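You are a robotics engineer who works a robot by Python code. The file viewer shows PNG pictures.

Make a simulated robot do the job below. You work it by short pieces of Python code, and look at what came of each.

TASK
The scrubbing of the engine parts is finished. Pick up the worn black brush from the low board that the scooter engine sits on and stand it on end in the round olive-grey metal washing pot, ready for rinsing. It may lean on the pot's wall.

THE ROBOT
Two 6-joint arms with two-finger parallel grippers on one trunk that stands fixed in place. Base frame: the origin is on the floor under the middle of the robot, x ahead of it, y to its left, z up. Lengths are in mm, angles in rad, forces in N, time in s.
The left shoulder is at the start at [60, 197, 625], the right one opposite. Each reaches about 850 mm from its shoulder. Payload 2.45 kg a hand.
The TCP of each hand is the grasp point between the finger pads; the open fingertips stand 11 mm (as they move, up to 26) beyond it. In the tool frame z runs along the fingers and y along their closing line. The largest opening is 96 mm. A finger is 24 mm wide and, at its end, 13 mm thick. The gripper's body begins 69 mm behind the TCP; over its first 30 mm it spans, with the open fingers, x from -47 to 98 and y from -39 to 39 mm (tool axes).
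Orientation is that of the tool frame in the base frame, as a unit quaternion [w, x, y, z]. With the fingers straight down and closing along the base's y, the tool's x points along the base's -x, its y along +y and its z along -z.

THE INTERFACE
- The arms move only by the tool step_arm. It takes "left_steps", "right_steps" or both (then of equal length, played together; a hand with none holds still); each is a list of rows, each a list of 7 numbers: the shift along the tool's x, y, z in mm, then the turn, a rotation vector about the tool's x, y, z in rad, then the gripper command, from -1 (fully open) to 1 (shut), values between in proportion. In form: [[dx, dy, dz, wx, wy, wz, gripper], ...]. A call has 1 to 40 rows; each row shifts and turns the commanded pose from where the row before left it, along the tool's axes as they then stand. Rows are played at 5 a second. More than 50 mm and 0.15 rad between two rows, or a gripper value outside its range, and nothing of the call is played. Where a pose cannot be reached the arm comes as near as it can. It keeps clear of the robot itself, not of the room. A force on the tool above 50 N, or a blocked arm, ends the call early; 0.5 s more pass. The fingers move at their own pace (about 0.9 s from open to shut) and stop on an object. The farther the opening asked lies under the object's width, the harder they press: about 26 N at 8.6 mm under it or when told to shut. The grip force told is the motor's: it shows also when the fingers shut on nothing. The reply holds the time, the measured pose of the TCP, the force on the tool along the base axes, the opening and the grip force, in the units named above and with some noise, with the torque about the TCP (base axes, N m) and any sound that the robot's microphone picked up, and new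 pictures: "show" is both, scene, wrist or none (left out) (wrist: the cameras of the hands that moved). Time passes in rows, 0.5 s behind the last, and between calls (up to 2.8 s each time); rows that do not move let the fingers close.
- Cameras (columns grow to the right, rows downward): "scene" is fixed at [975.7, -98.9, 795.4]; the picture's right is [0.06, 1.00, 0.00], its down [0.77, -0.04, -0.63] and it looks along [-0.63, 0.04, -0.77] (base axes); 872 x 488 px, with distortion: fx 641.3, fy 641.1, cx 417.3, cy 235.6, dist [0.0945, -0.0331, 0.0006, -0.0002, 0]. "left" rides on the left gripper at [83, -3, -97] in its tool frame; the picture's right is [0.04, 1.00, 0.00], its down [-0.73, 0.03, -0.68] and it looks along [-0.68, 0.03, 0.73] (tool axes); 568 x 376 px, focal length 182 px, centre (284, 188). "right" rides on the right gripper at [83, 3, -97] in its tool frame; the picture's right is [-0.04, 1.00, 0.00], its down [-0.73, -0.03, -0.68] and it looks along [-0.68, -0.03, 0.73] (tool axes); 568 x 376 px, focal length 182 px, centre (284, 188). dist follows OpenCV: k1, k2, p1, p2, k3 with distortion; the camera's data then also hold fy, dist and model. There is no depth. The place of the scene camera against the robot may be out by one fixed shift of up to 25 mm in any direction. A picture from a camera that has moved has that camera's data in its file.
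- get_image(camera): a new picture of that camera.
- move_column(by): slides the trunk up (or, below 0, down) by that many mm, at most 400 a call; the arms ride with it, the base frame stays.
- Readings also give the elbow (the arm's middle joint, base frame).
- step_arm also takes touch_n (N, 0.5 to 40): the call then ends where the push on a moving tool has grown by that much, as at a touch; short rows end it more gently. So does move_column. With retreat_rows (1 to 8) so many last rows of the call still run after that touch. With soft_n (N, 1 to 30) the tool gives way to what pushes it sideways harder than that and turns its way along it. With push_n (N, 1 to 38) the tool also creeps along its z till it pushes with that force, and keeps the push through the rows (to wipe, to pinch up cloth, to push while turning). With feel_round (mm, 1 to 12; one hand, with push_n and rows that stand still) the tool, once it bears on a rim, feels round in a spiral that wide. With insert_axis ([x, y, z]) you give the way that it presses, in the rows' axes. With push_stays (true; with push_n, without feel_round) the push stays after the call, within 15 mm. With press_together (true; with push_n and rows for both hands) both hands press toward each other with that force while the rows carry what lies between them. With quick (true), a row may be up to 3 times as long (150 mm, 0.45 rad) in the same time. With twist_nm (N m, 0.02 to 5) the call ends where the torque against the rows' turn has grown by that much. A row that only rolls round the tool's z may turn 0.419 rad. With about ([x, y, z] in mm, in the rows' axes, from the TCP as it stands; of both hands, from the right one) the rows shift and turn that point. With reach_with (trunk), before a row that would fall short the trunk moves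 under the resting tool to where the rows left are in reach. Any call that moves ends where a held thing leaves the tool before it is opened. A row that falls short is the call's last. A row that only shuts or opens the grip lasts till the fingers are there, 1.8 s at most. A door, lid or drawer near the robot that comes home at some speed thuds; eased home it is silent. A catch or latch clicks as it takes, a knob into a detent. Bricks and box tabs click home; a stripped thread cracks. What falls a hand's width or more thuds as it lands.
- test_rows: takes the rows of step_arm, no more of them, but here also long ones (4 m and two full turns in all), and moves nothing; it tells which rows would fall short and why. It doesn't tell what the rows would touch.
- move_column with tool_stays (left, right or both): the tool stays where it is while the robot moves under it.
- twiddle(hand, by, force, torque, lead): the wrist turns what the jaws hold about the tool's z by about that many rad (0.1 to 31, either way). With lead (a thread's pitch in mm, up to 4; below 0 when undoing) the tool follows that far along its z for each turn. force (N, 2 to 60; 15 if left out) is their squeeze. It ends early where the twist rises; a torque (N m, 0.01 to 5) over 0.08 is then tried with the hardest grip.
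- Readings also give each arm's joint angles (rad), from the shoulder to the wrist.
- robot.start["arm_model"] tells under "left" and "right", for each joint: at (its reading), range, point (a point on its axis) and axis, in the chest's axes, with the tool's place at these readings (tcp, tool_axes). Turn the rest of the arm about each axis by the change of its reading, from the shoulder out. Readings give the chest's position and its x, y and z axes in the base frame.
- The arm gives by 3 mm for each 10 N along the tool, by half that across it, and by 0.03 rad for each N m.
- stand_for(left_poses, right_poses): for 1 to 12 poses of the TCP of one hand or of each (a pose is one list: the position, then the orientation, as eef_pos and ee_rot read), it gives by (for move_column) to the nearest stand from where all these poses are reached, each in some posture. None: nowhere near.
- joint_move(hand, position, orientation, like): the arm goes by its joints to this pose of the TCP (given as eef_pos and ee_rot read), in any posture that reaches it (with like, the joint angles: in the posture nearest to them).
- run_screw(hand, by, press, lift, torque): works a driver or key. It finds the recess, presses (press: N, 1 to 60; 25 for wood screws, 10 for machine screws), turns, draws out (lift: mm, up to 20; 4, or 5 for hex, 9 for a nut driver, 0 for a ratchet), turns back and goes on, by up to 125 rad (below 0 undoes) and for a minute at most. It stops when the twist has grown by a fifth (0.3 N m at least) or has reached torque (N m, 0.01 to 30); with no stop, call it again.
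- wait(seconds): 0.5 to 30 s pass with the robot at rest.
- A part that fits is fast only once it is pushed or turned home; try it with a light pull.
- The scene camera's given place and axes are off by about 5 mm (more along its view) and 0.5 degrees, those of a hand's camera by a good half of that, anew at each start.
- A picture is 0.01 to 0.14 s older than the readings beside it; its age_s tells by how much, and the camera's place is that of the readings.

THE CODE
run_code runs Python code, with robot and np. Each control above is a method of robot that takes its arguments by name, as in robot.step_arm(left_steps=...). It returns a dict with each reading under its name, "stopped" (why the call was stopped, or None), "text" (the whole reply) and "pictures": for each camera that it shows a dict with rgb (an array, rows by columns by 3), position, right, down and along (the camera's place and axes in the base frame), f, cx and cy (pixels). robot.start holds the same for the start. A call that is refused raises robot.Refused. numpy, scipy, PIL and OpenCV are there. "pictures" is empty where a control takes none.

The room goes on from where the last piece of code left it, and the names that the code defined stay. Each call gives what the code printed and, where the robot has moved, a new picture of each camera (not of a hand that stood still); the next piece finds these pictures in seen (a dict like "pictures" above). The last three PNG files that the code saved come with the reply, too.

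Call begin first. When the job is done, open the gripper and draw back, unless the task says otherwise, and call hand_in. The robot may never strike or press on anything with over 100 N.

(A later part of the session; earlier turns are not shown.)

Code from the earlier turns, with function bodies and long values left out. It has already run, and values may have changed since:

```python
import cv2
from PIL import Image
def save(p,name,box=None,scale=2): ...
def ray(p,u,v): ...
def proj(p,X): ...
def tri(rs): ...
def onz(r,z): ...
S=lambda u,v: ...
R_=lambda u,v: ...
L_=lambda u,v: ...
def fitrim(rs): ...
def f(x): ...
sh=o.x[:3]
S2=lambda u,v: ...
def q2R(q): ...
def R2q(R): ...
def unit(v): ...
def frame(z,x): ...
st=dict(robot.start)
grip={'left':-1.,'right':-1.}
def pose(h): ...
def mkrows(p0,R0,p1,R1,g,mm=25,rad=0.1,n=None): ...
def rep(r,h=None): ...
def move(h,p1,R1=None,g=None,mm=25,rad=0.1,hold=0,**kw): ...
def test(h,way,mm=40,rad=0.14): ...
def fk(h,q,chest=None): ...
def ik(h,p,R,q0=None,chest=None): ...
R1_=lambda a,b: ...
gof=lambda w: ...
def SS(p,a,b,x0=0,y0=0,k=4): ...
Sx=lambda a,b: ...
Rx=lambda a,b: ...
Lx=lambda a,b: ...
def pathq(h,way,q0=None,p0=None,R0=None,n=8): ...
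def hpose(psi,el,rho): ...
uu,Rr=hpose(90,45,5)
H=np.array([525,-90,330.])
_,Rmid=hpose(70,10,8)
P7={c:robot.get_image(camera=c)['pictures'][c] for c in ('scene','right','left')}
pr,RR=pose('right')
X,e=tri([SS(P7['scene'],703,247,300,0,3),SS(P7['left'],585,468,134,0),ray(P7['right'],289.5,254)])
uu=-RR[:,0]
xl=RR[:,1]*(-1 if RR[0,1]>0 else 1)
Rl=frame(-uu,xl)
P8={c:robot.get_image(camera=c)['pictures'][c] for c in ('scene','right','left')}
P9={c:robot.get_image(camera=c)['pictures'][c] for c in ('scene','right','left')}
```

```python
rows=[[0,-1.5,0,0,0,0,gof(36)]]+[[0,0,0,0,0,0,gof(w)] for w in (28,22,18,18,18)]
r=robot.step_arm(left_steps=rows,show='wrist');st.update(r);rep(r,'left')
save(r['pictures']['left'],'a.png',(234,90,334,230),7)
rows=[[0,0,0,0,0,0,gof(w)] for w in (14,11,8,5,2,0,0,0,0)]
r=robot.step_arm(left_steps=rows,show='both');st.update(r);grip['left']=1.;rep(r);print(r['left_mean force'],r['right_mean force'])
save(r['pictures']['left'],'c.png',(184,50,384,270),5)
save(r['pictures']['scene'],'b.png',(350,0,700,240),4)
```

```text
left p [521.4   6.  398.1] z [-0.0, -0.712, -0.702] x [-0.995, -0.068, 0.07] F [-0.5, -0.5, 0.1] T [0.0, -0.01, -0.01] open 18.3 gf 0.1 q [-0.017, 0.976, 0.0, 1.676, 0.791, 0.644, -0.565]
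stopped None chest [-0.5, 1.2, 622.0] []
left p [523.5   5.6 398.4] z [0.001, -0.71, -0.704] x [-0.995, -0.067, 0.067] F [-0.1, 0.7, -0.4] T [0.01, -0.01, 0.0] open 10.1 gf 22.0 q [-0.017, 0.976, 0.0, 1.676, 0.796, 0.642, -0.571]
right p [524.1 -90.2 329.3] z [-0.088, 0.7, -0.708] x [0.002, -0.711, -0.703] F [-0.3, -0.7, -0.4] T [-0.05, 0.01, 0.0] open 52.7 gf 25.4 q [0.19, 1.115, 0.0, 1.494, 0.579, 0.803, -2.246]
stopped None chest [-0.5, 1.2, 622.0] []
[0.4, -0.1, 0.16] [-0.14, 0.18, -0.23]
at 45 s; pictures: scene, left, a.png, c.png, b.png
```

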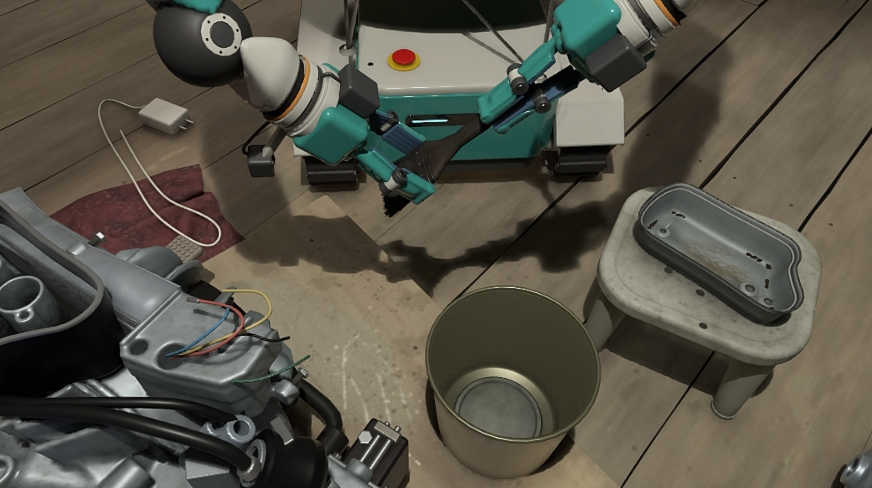

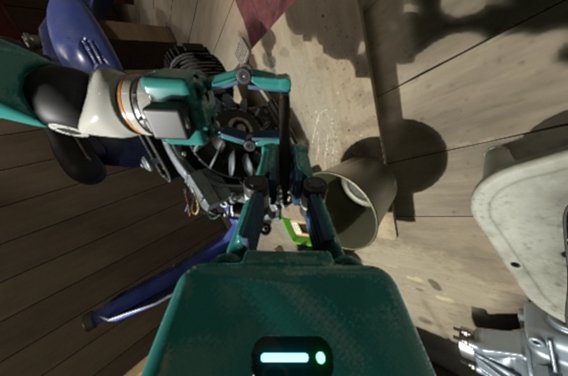

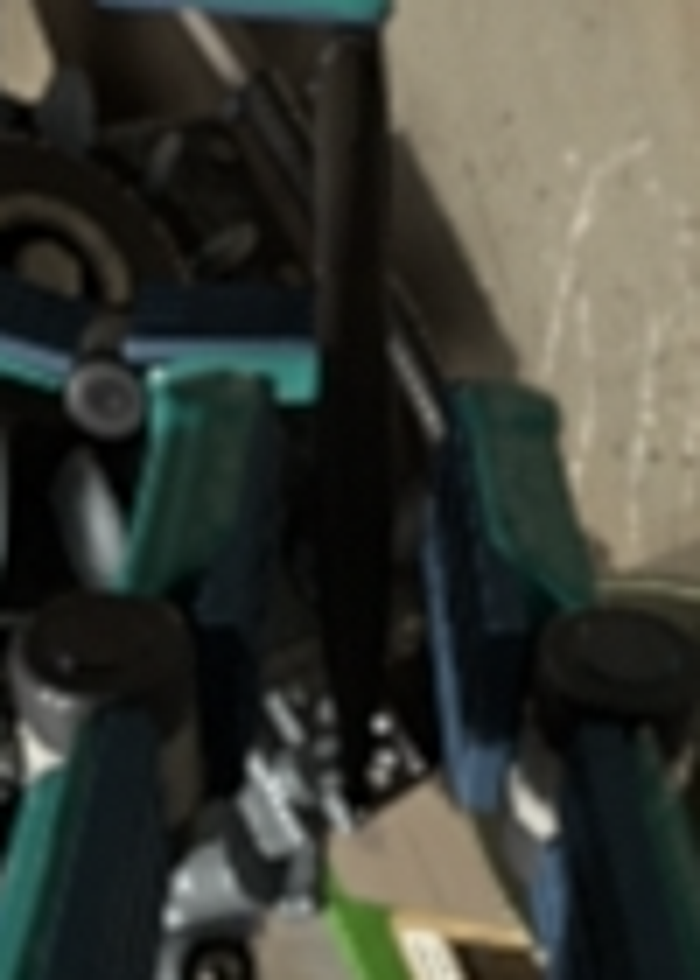

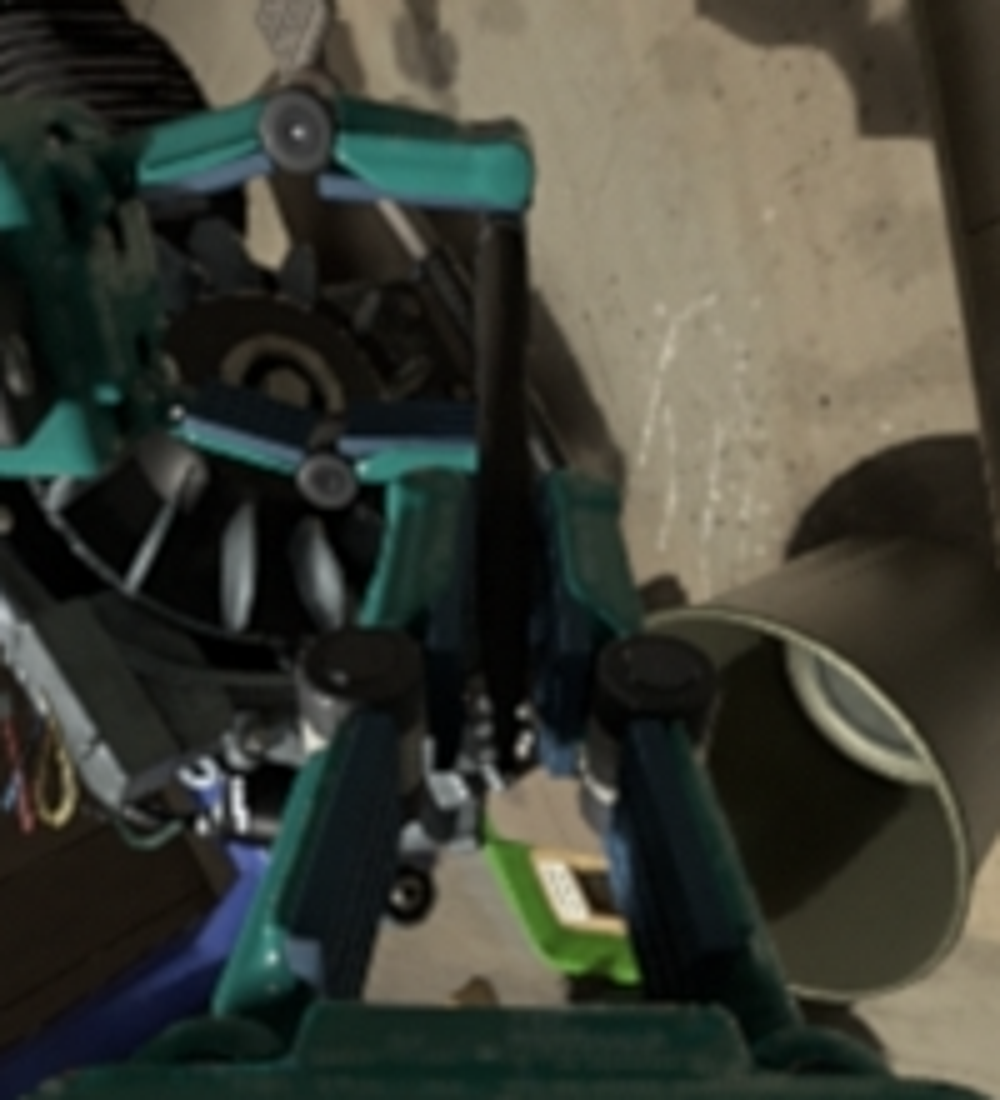

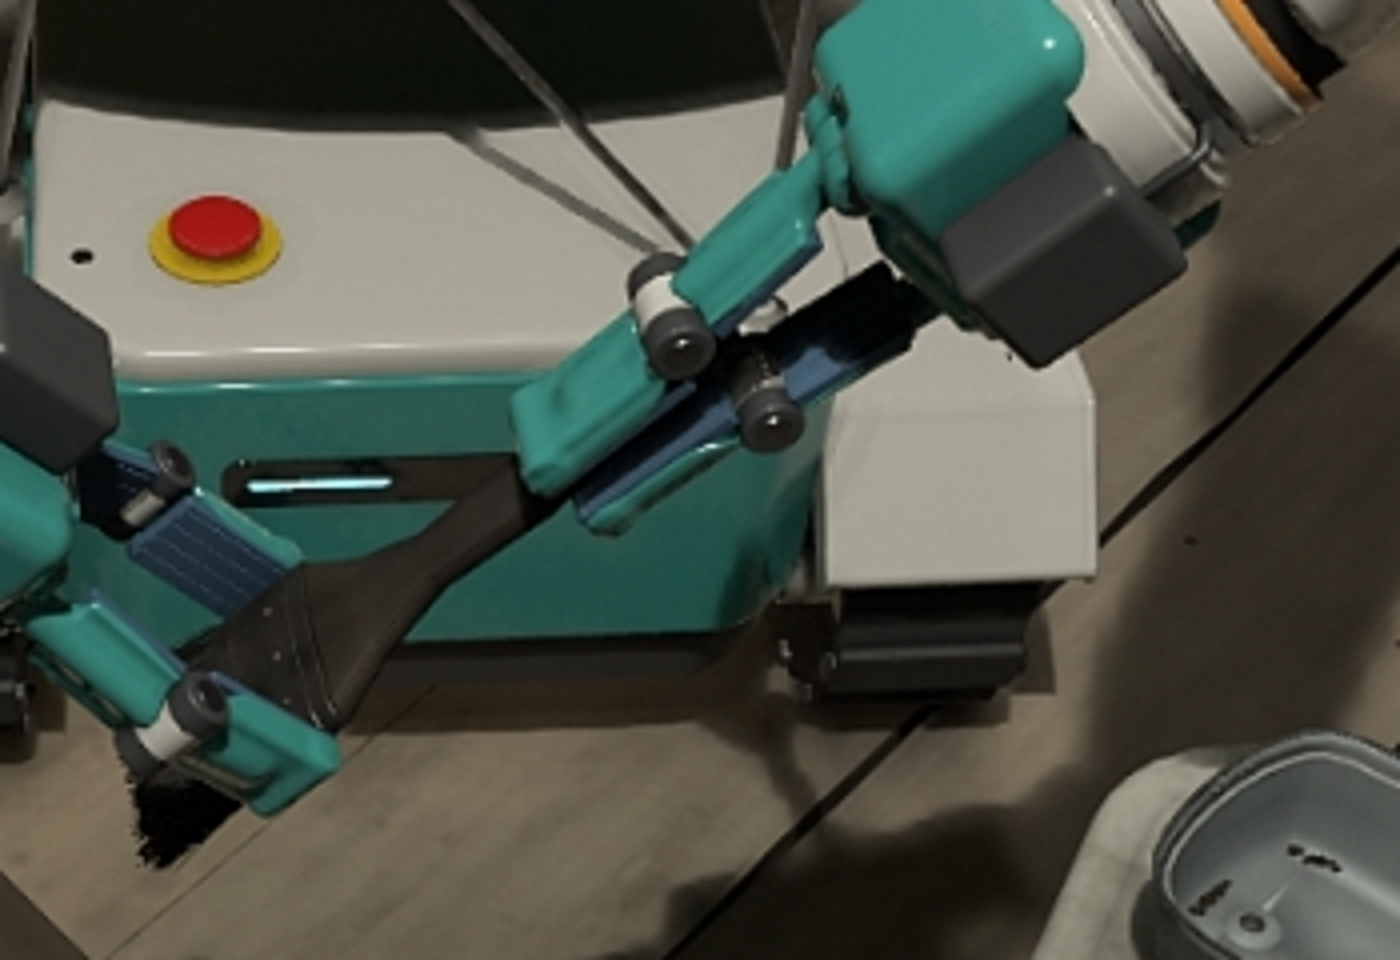

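```python
rows=[[0,0,0,0,0,0,gof(w)] for w in (46,50,54,58,62,68,76,80,80,80)]
r=robot.step_arm(right_steps=rows);st.update(r);grip['right']=gof(80);rep(r);print(r['left_mean force'],r['right_mean force'])
PA={c:robot.get_image(camera=c)['pictures'][c] for c in ('scene','right','left')}
save(PA['left'],'c.png',(184,50,384,270),4)
save(PA['scene'],'a.png',(350,0,700,240),3)
```

```text
left p [523.5   5.7 398.4] z [0.001, -0.71, -0.704] x [-0.995, -0.067, 0.067] F [1.1, 0.3, 0.5] T [0.05, -0.02, -0.02] open 10.1 gf 21.1 q [-0.017, 0.976, 0.0, 1.676, 0.794, 0.641, -0.569]
right p [523.6 -90.7 330.2] z [-0.09, 0.702, -0.706] x [-0.0, -0.709, -0.705] F [-0.3, 0.4, -0.1] T [0.02, 0.01, 0.02] open 79.8 gf 0.1 q [0.19, 1.115, 0.0, 1.489, 0.576, 0.808, -2.239]
stopped None chest [-0.5, 1.2, 622.0] []
[0.01, -0.1, 0.0] [-0.11, -0.19, -0.1]
at 48 s; pictures: scene, right, c.png, a.png
```

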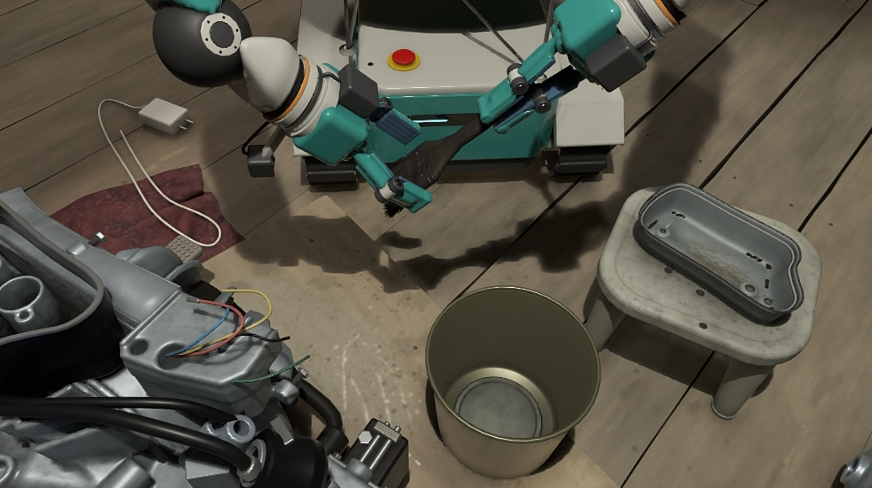

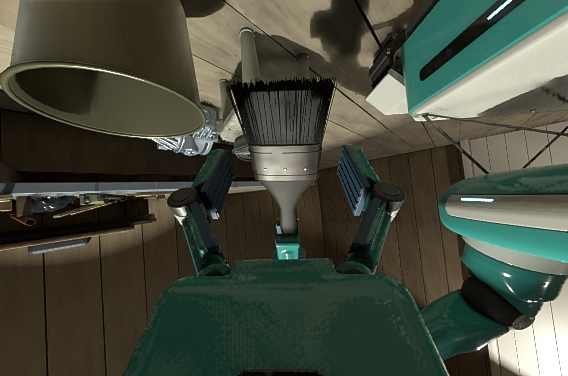

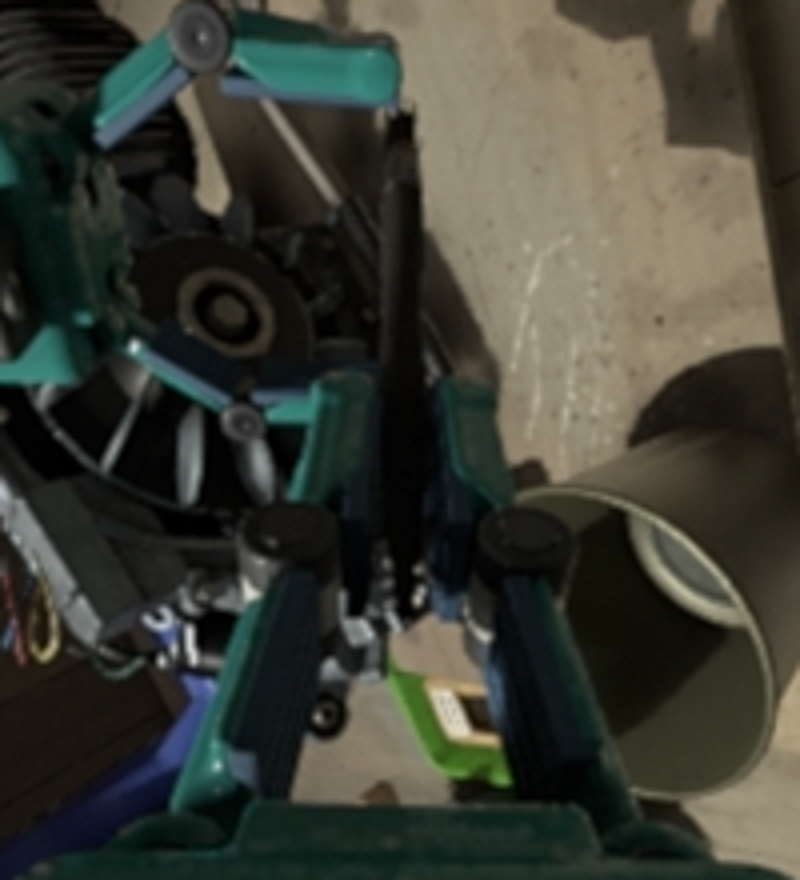

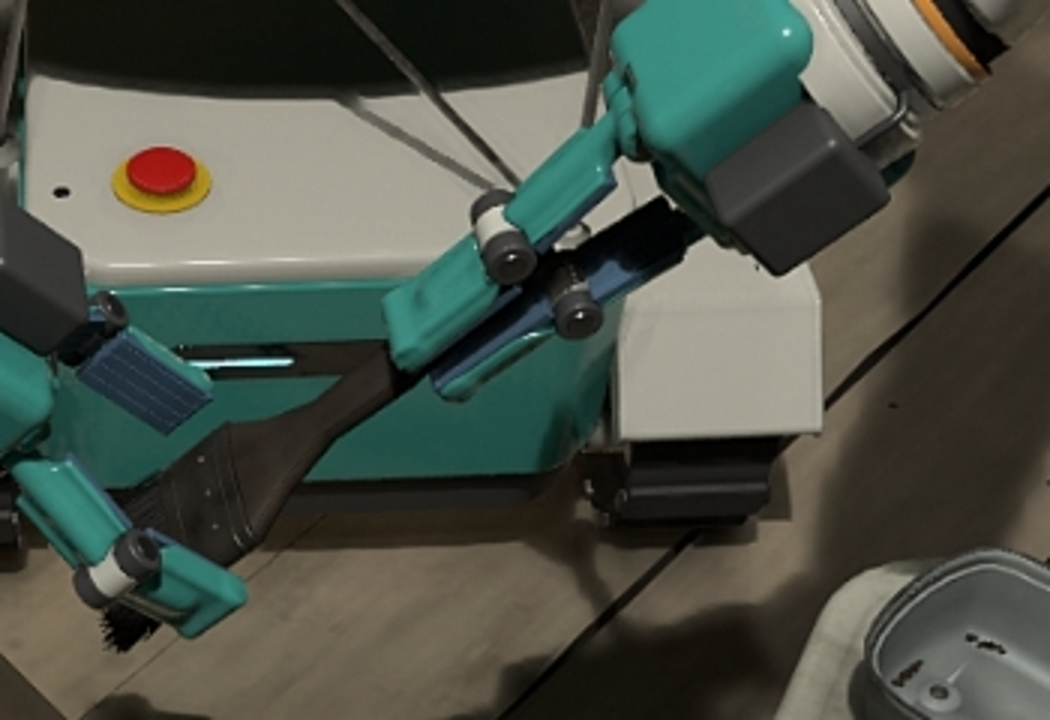

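```python
pr,RR=pose('right')
r=move('right',pr-RR[:,2]*60+[0,0,10],RR,mm=10,hold=2)
a=np.radians(45);Rv=frame([0,0,-1],[-np.cos(a),-np.sin(a),0])
Q,E=pathq('right',[([490,-190,370],Rv)],n=6);print(np.round(Q,2).tolist(),E)
r=move('right',[490,-190,370],Rv,mm=15,rad=0.09,hold=2)
pot=np.array([693,4,0.]);az=np.radians(-35)
d=np.array([np.cos(az),np.sin(az),0]);t=np.cross([0,0,1],d);Z=np.array([0,0,1.])
LB=171.
def bpose(rb,zb,th):
    th=np.radians(th);ub=-d*np.sin(th)+Z*np.cos(th)
    return pot-d*rb+Z*zb+ub*LB,frame(-ub,-t)
way=[bpose(110,285,20),bpose(5,270,16),bpose(15,170,12),bpose(28,88,10)]
Q,E=pathq('left',way,n=3);print(np.round(Q,2).tolist(),E)
test('left',way)
```

```text
right p [ 531.1 -132.3  382.6] z [-0.09, 0.702, -0.706] x [-0.0, -0.709, -0.705] F [0.5, -0.6, -0.2] T [0.01, 0.01, 0.0] open 79.8 gf 0.1 q [0.229, 0.988, 0.0, 1.489, 0.504, 0.929, -2.178]
stopped None chest [-0.5, 1.2, 622.0] []
[[0.21, 0.92, 0.0, 1.6, 0.43, 0.77, -2.0], [0.18, 0.86, 0.0, 1.7, 0.31, 0.63, -1.75], [0.14, 0.82, 0.0, 1.77, 0.11, 0.52, -1.42], [0.1, 0.8, 0.0, 1.82, -0.17, 0.48, -1.0], [0.05, 0.8, 0.0, 1.84, -0.46, 0.5, -0.57], [0.01, 0.81, 0.0, 1.85, -0.67, 0.58, -0.21]] 0
right p [ 487.5 -191.2  371.1] z [-0.001, -0.003, -1.0] x [-0.708, -0.706, 0.003] F [-0.7, -0.5, -0.1] T [-0.01, -0.01, 0.05] open 79.8 gf 0.0 q [0.01, 0.808, 0.0, 1.861, -0.681, 0.578, -0.199]
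stopped None chest [-0.5, 1.2, 622.0] []
[[-0.04, 0.86, 0.0, 1.79, 0.7, 0.42, -0.22], [-0.09, 0.77, 0.0, 1.84, 0.19, 0.28, 0.55], [-0.14, 0.73, 0.0, 1.82, -0.5, 0.37, 1.5], [-0.18, 0.83, 0.0, 1.64, -0.44, 0.48, 1.46], [-0.21, 0.94, 0.0, 1.42, -0.39, 0.6, 1.43], [-0.24, 1.08, 0.0, 1.17, -0.34, 0.75, 1.39], [-0.22, 1.15, 0.0, 1.13, -0.36, 0.73, 1.4], [-0.2, 1.22, 0.0, 1.08, -0.38, 0.73, 1.4], [-0.19, 1.3, 0.0, 1.02, -0.39, 0.73, 1.4], [-0.17, 1.36, 0.0, 0.99, -0.4, 0.71, 1.4], [-0.16, 1.42, 0.0, 0.94, -0.41, 0.71, 1.4], [-0.14, 1.49, 0.0, 0.88, -0.42, 0.71, 1.39]] 0
7 every row is in reach
at 53 s; pictures: scene, right
```

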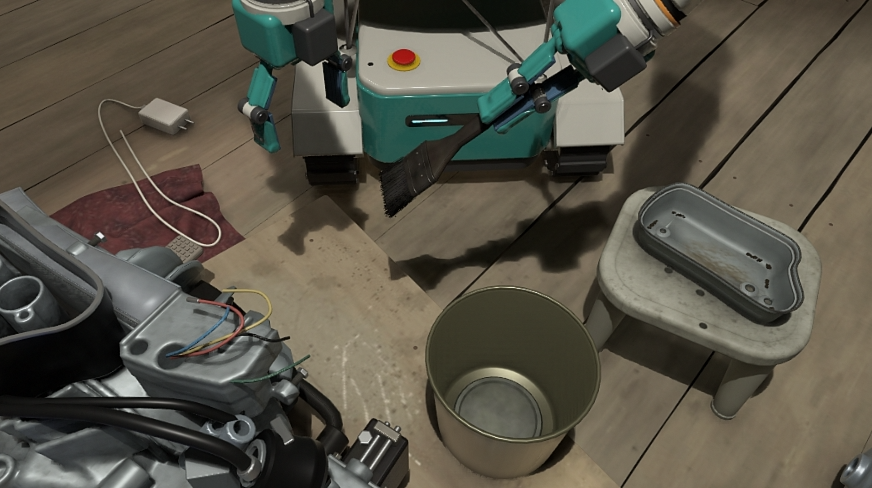

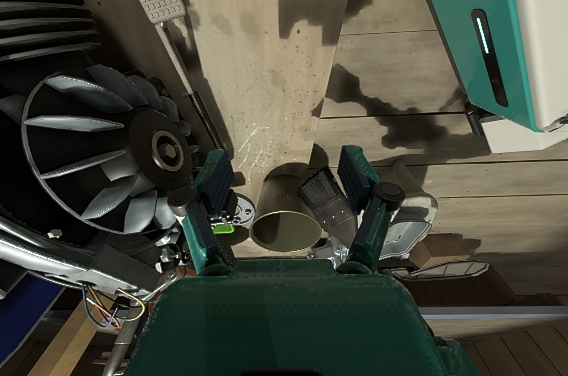

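```python
r=move('left',*way[0],mm=12,rad=0.07,hold=2)
r=move('left',*way[1],mm=12,rad=0.07,hold=3)
Rv2=frame([0.33,0.33,-0.88],[-np.cos(a),-np.sin(a),0])
r=move('right',[500,-185,340],Rv2,g=-1,mm=15,rad=0.09,hold=3)
PB={c:robot.get_image(camera=c)['pictures'][c] for c in ('scene','right','left')}
def overlay(P,name,box,k,extra=[]):
    p=dict(P)
    if 'dist' in p: p['position']=p['position']+sh
    im=np.array(Image.fromarray(p['rgb']).crop(box).resize(((box[2]-box[0])*k,(box[3]-box[1])*k),Image.BICUBIC))
    ang=np.linspace(0,2*np.pi,36,endpoint=False)
    rim=np.stack([pot[0]+81*np.cos(ang),pot[1]+81*np.sin(ang),0*ang+230],1)
    for Xs_,col in [(rim,(255,0,0))]+[(np.array(e),(0,255,255)) for e in extra]:
        for uv in proj(p,Xs_):
            cv2.circle(im,(int((uv[0]+.5-box[0])*k),int((uv[1]+.5-box[1])*k)),2,col,-1)
    Image.fromarray(im).save(name)
def bpts():
    p,R=pose('left');return [p+R@np.array(v) for v in ([-29,0,LB],[29,0,LB],[0,0,LB],[0,0,25])]
overlay(PB['scene'],'a.png',(380,120,700,488),3,[bpts()])
overlay(PB['right'],'b.png',(184,60,384,280),5,[bpts()])
overlay(PB['left'],'c.png',(184,30,384,250),5,[bpts()])
```

```text
left p [556.3 100.6 445.9] z [0.279, -0.199, -0.939] x [-0.577, -0.817, 0.002] F [0.6, 0.4, -1.0] T [-0.01, 0.0, 0.0] open 10.1 gf 22.1 q [-0.136, 0.723, 0.0, 1.824, -0.492, 0.372, 1.482]
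stopped None chest [-0.5, 1.2, 622.0] []
left p [647.6  33.7 434.3] z [0.231, -0.157, -0.96] x [-0.573, -0.819, -0.004] F [-0.7, 0.1, -0.8] T [0.03, 0.02, 0.02] open 10.1 gf 21.0 q [-0.234, 1.059, 0.0, 1.204, -0.354, 0.721, 1.401]
stopped None chest [-0.4, 1.2, 622.0] []
right p [ 498.4 -185.6  343.1] z [0.277, 0.273, -0.921] x [-0.648, -0.655, -0.389] F [0.0, -0.4, 0.1] T [0.0, -0.01, 0.03] open 96.1 gf 0.1 q [0.187, 0.803, 0.0, 2.042, -0.703, 0.01, -0.325]
stopped None chest [-0.5, 1.2, 622.0] ["right hand out of reach, approached as far as the arm can: row 6 (row 6: the arm can't take that pose from this posture; short by 5.0 mm and 0.087 rad)"]
at 61 s; pictures: scene, right, left, a.png, b.png, c.png
```

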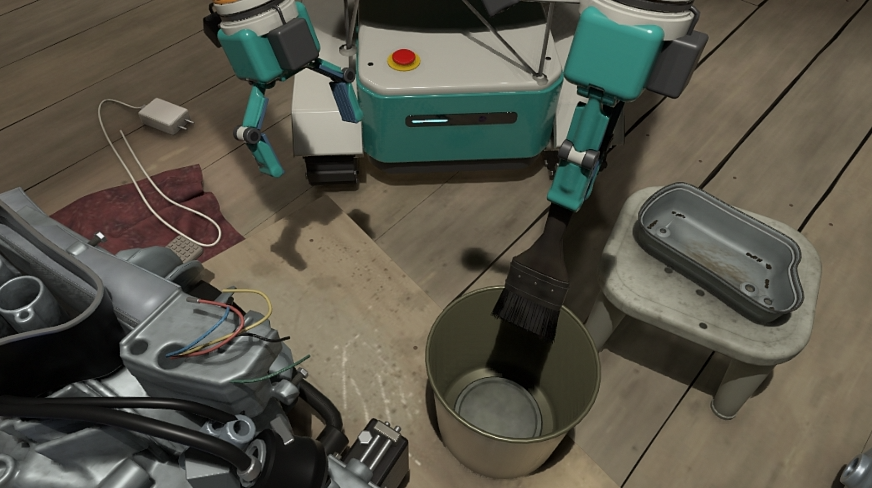

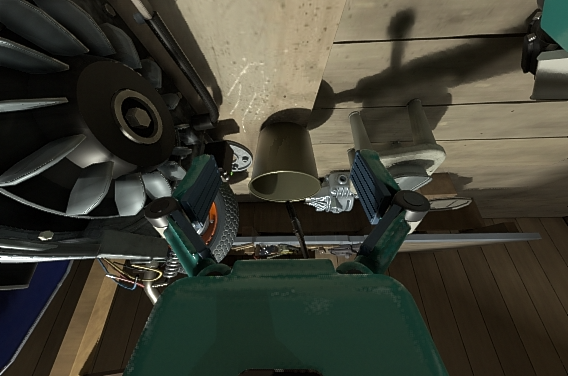

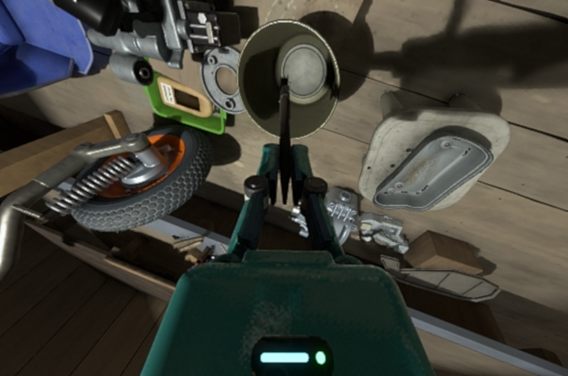

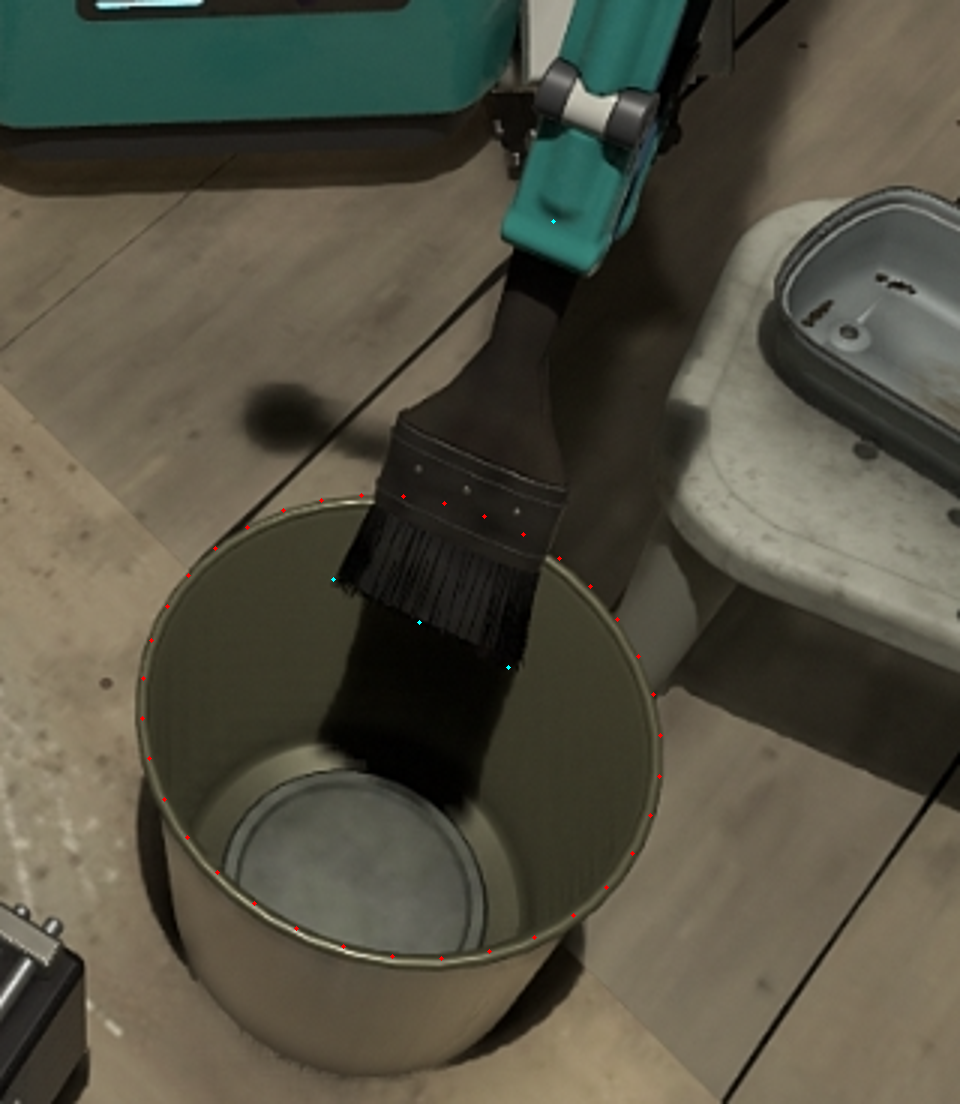

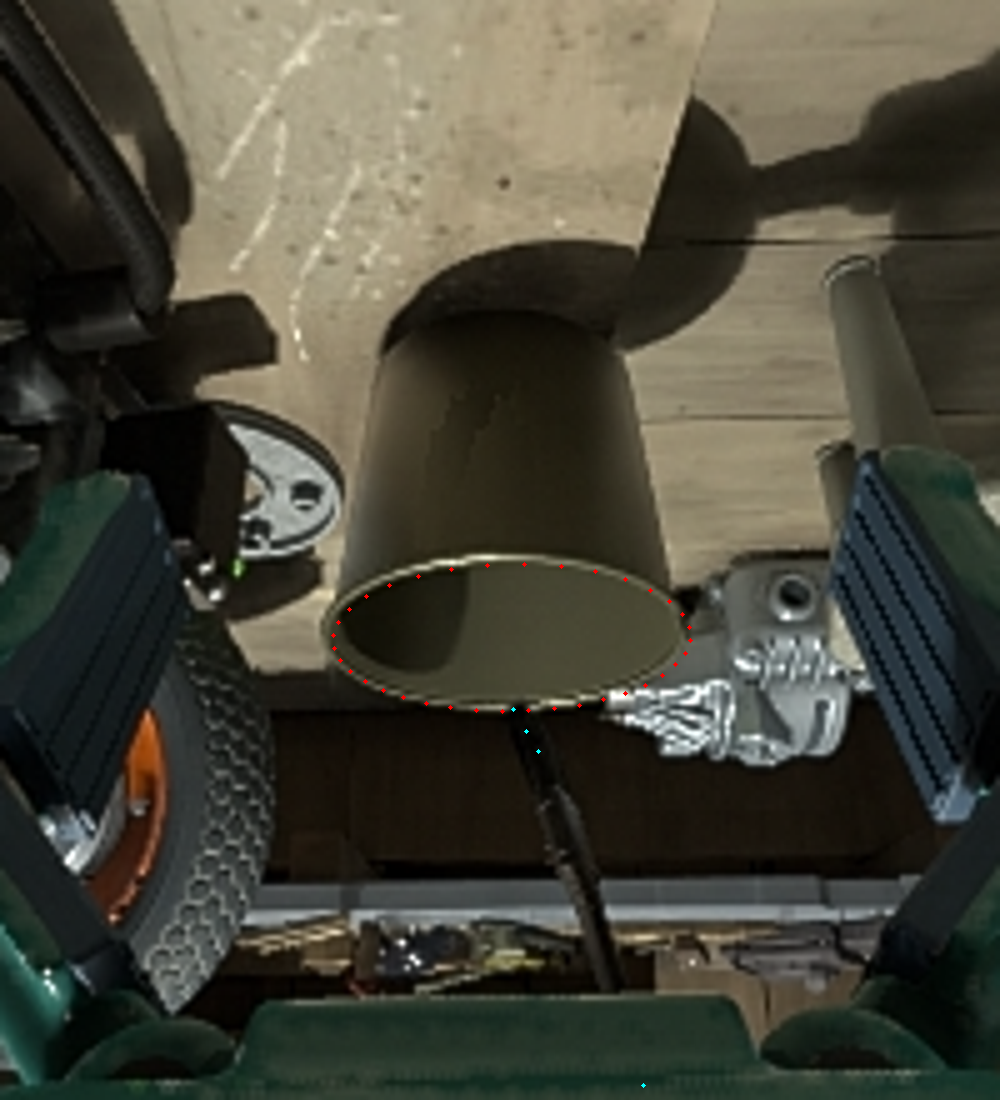

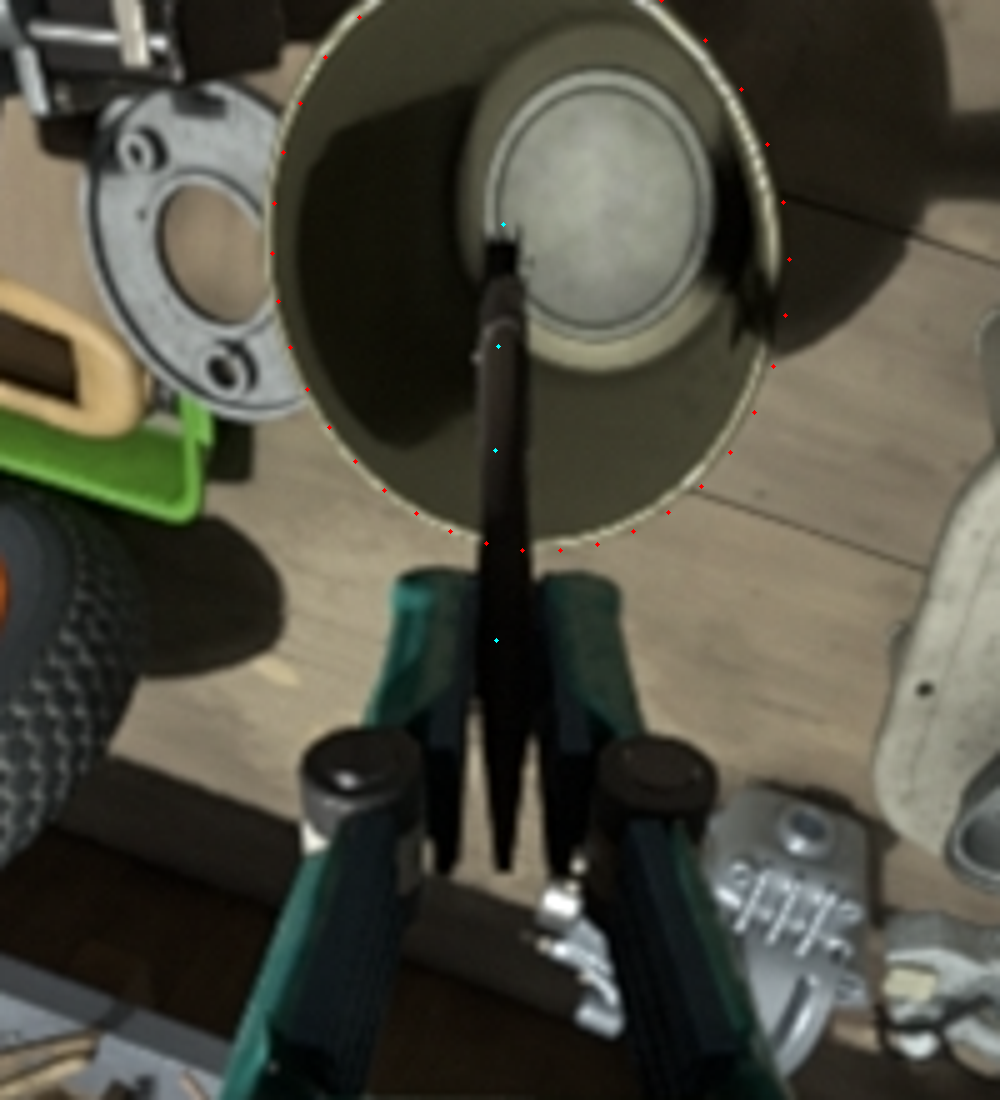

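```python
pot=np.array([694.5,2,0.])
r=move('left',*bpose(14,170,12),mm=8,rad=0.03,hold=2,touch_n=3)
if not r['stopped']:
    r=move('left',*bpose(25,106,10.5),mm=6,rad=0.03,hold=3,touch_n=3)
print(r['left_mean force'])
def look3():
    global PB
    PB={c:robot.get_image(camera=c)['pictures'][c] for c in ('scene','right','left')}
    overlay(PB['scene'],'a.png',(400,200,680,488),4,[bpts()])
    overlay(PB['right'],'b.png',(224,100,354,260),7,[bpts()])
    overlay(PB['left'],'c.png',(154,0,414,260),4,[bpts()])
look3()
```

```text
left p [653.5  31.6 334.5] z [0.168, -0.125, -0.978] x [-0.574, -0.819, 0.006] F [0.1, -0.2, -0.3] T [-0.02, -0.01, -0.05] open 10.1 gf 21.2 q [-0.185, 1.304, 0.0, 1.012, -0.377, 0.73, 1.384]
stopped None chest [-0.5, 1.2, 622.0] []
left p [649.3  34.7 275.4] z [0.149, -0.109, -0.983] x [-0.576, -0.818, 0.004] F [0.0, -1.4, -0.3] T [0.04, 0.03, -0.02] open 10.1 gf 20.9 q [-0.154, 1.442, 0.0, 0.916, -0.407, 0.709, 1.386]
stopped None chest [-0.5, 1.2, 622.0] []
[-0.12, -0.17, -0.86]
at 69 s; pictures: scene, left, a.png, b.png, c.png
```

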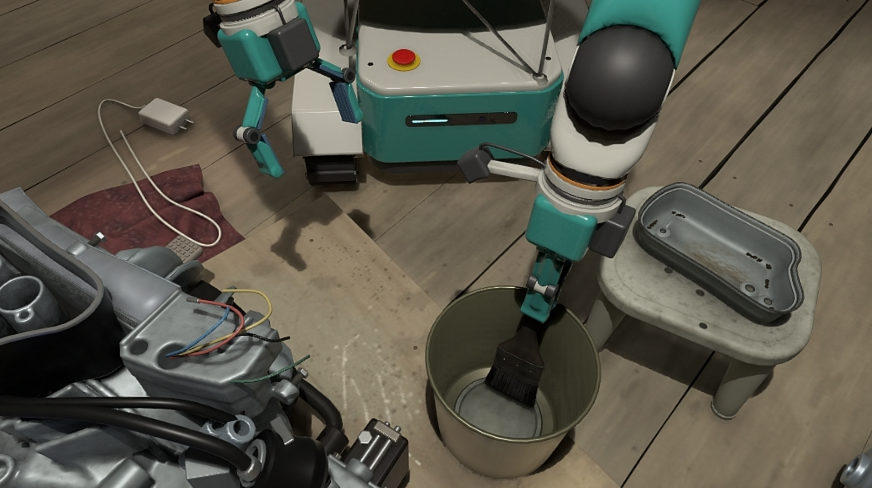

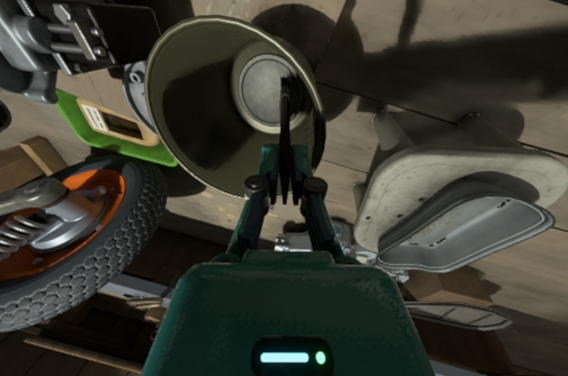

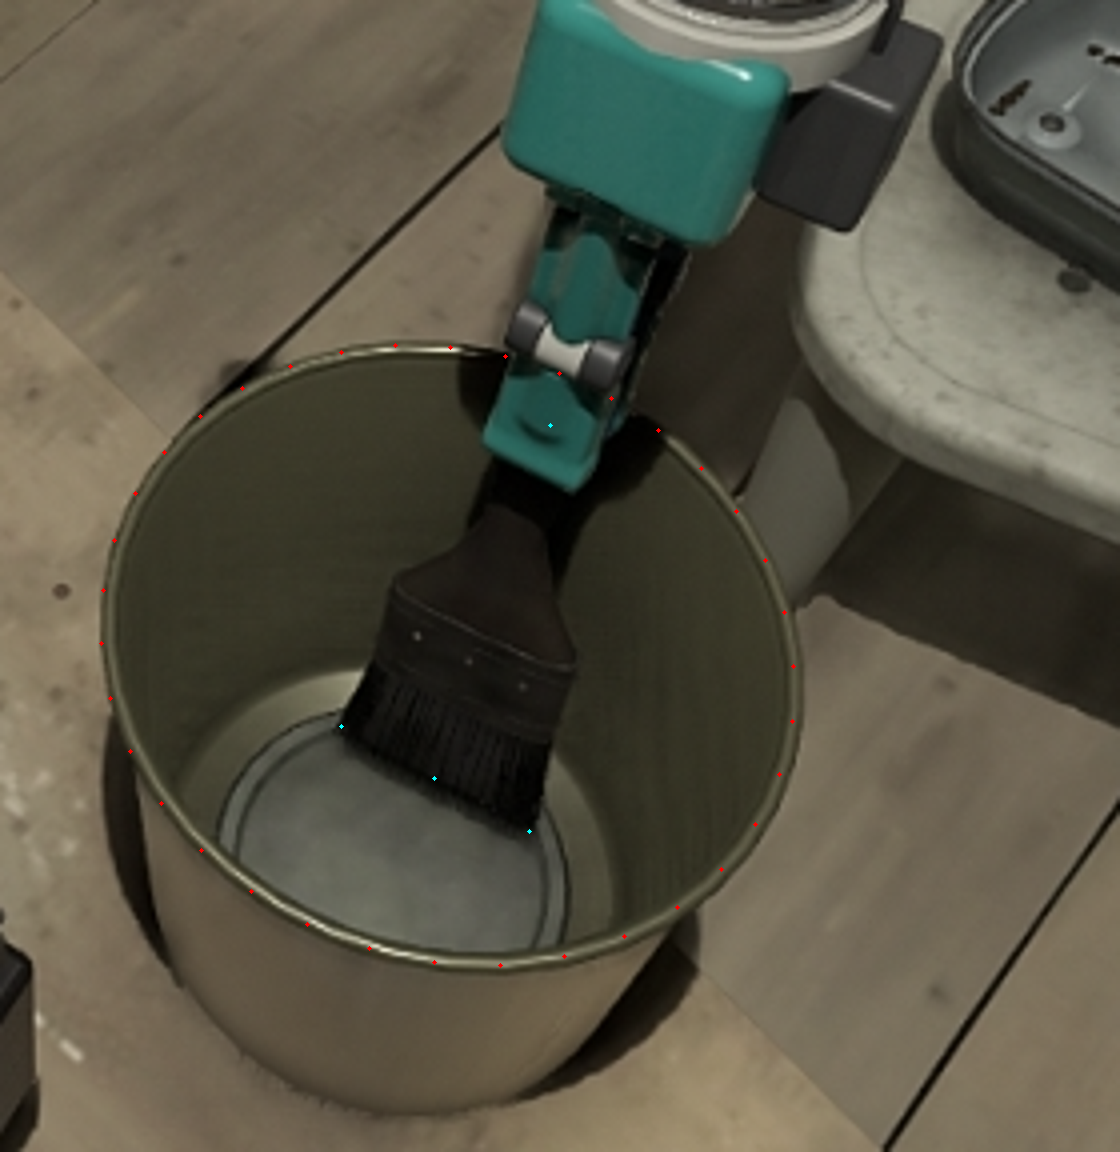

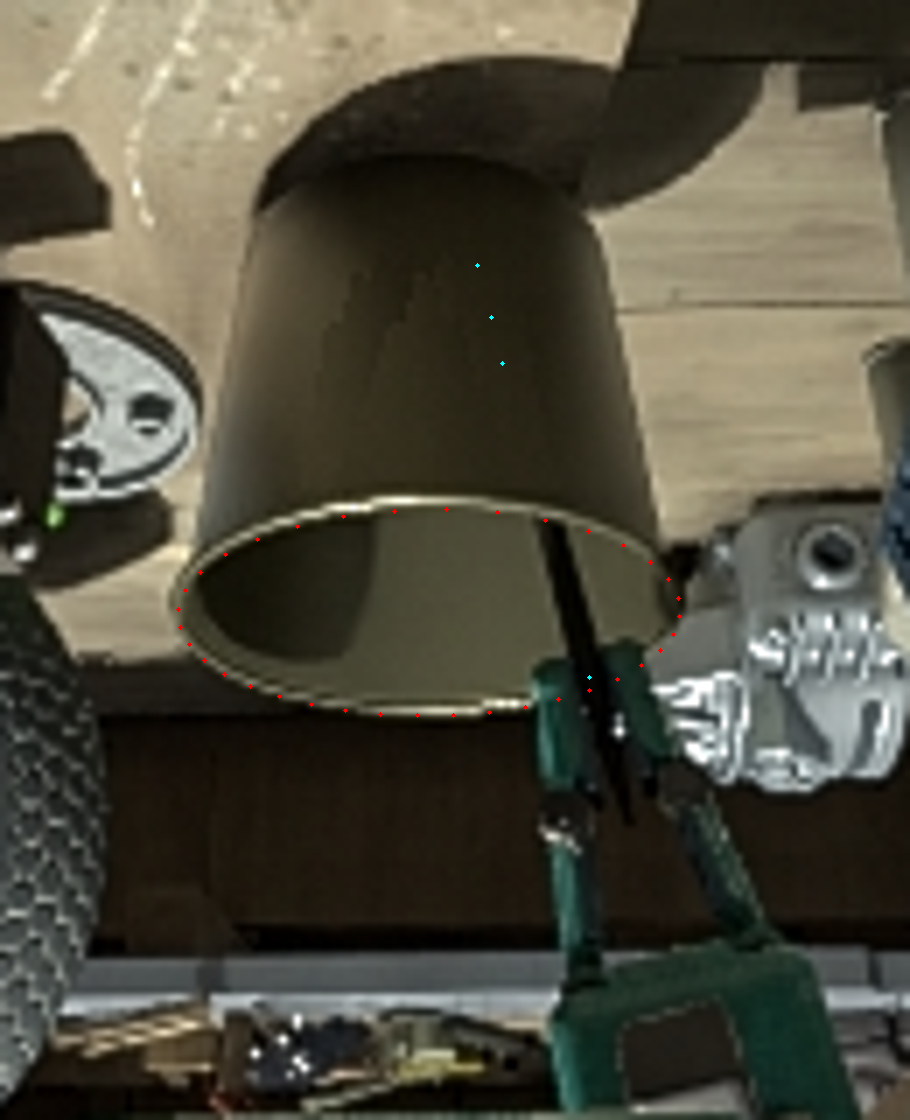

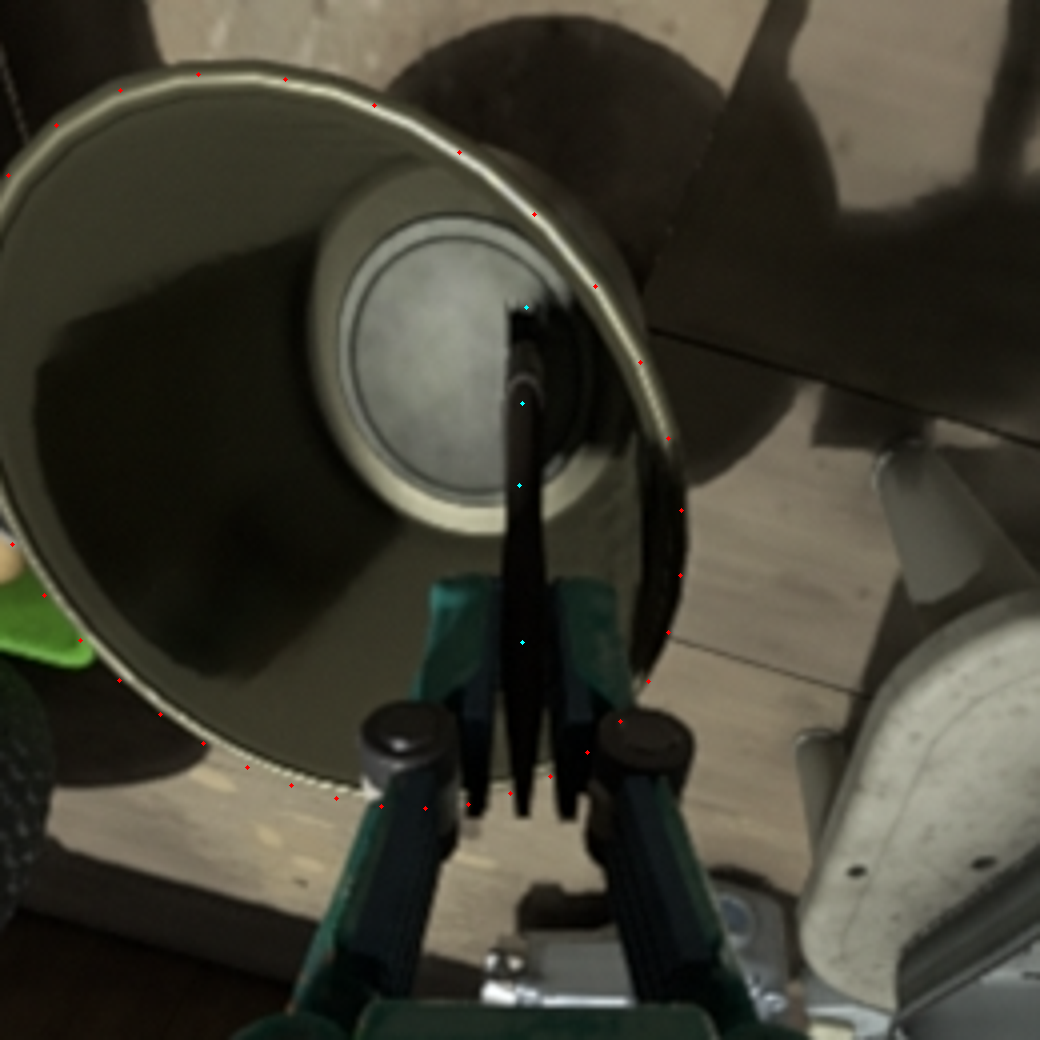

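```python
p,R=pose('left')
r=move('left',p+[0,0,-24],R,mm=1.2,hold=2,touch_n=2)
w=robot.wait(seconds=1);st.update(w);rep(w,'left');print(w.get('left_mean force'))
print(bpts())
look3()
```

```text
left p [649.3  34.3 257.1] z [0.149, -0.106, -0.983] x [-0.575, -0.818, 0.001] F [0.7, 0.1, 0.7] T [0.03, 0.01, 0.02] open 10.1 gf 21.2 q [-0.145, 1.491, 0.0, 0.874, -0.41, 0.7, 1.382]
stopped stopped in row 17 (left hand): the force on the tool changed by as much as was asked; the commanded pose now lies on the row's line, as far along as the tool got chest [-0.5, 1.2, 622.0] []
left p [648.3  33.1 258.1] z [0.144, -0.109, -0.984] x [-0.574, -0.819, 0.007] F [0.4, 0.3, 0.5] T [0.03, 0.0, -0.02] open 10.1 gf 20.7 q [-0.145, 1.492, 0.0, 0.869, -0.403, 0.71, 1.379]
stopped None chest [-0.5, 1.2, 622.0] []
[0.27, -0.21, 0.3]
[array([689.6,  38.2,  89.7]), array([656.4,  -9.3,  90.1]), array([673. ,  14.5,  89.9]), array([651.9,  30.4, 233.5])]
at 74 s; pictures: scene, left, a.png, b.png, c.png
```

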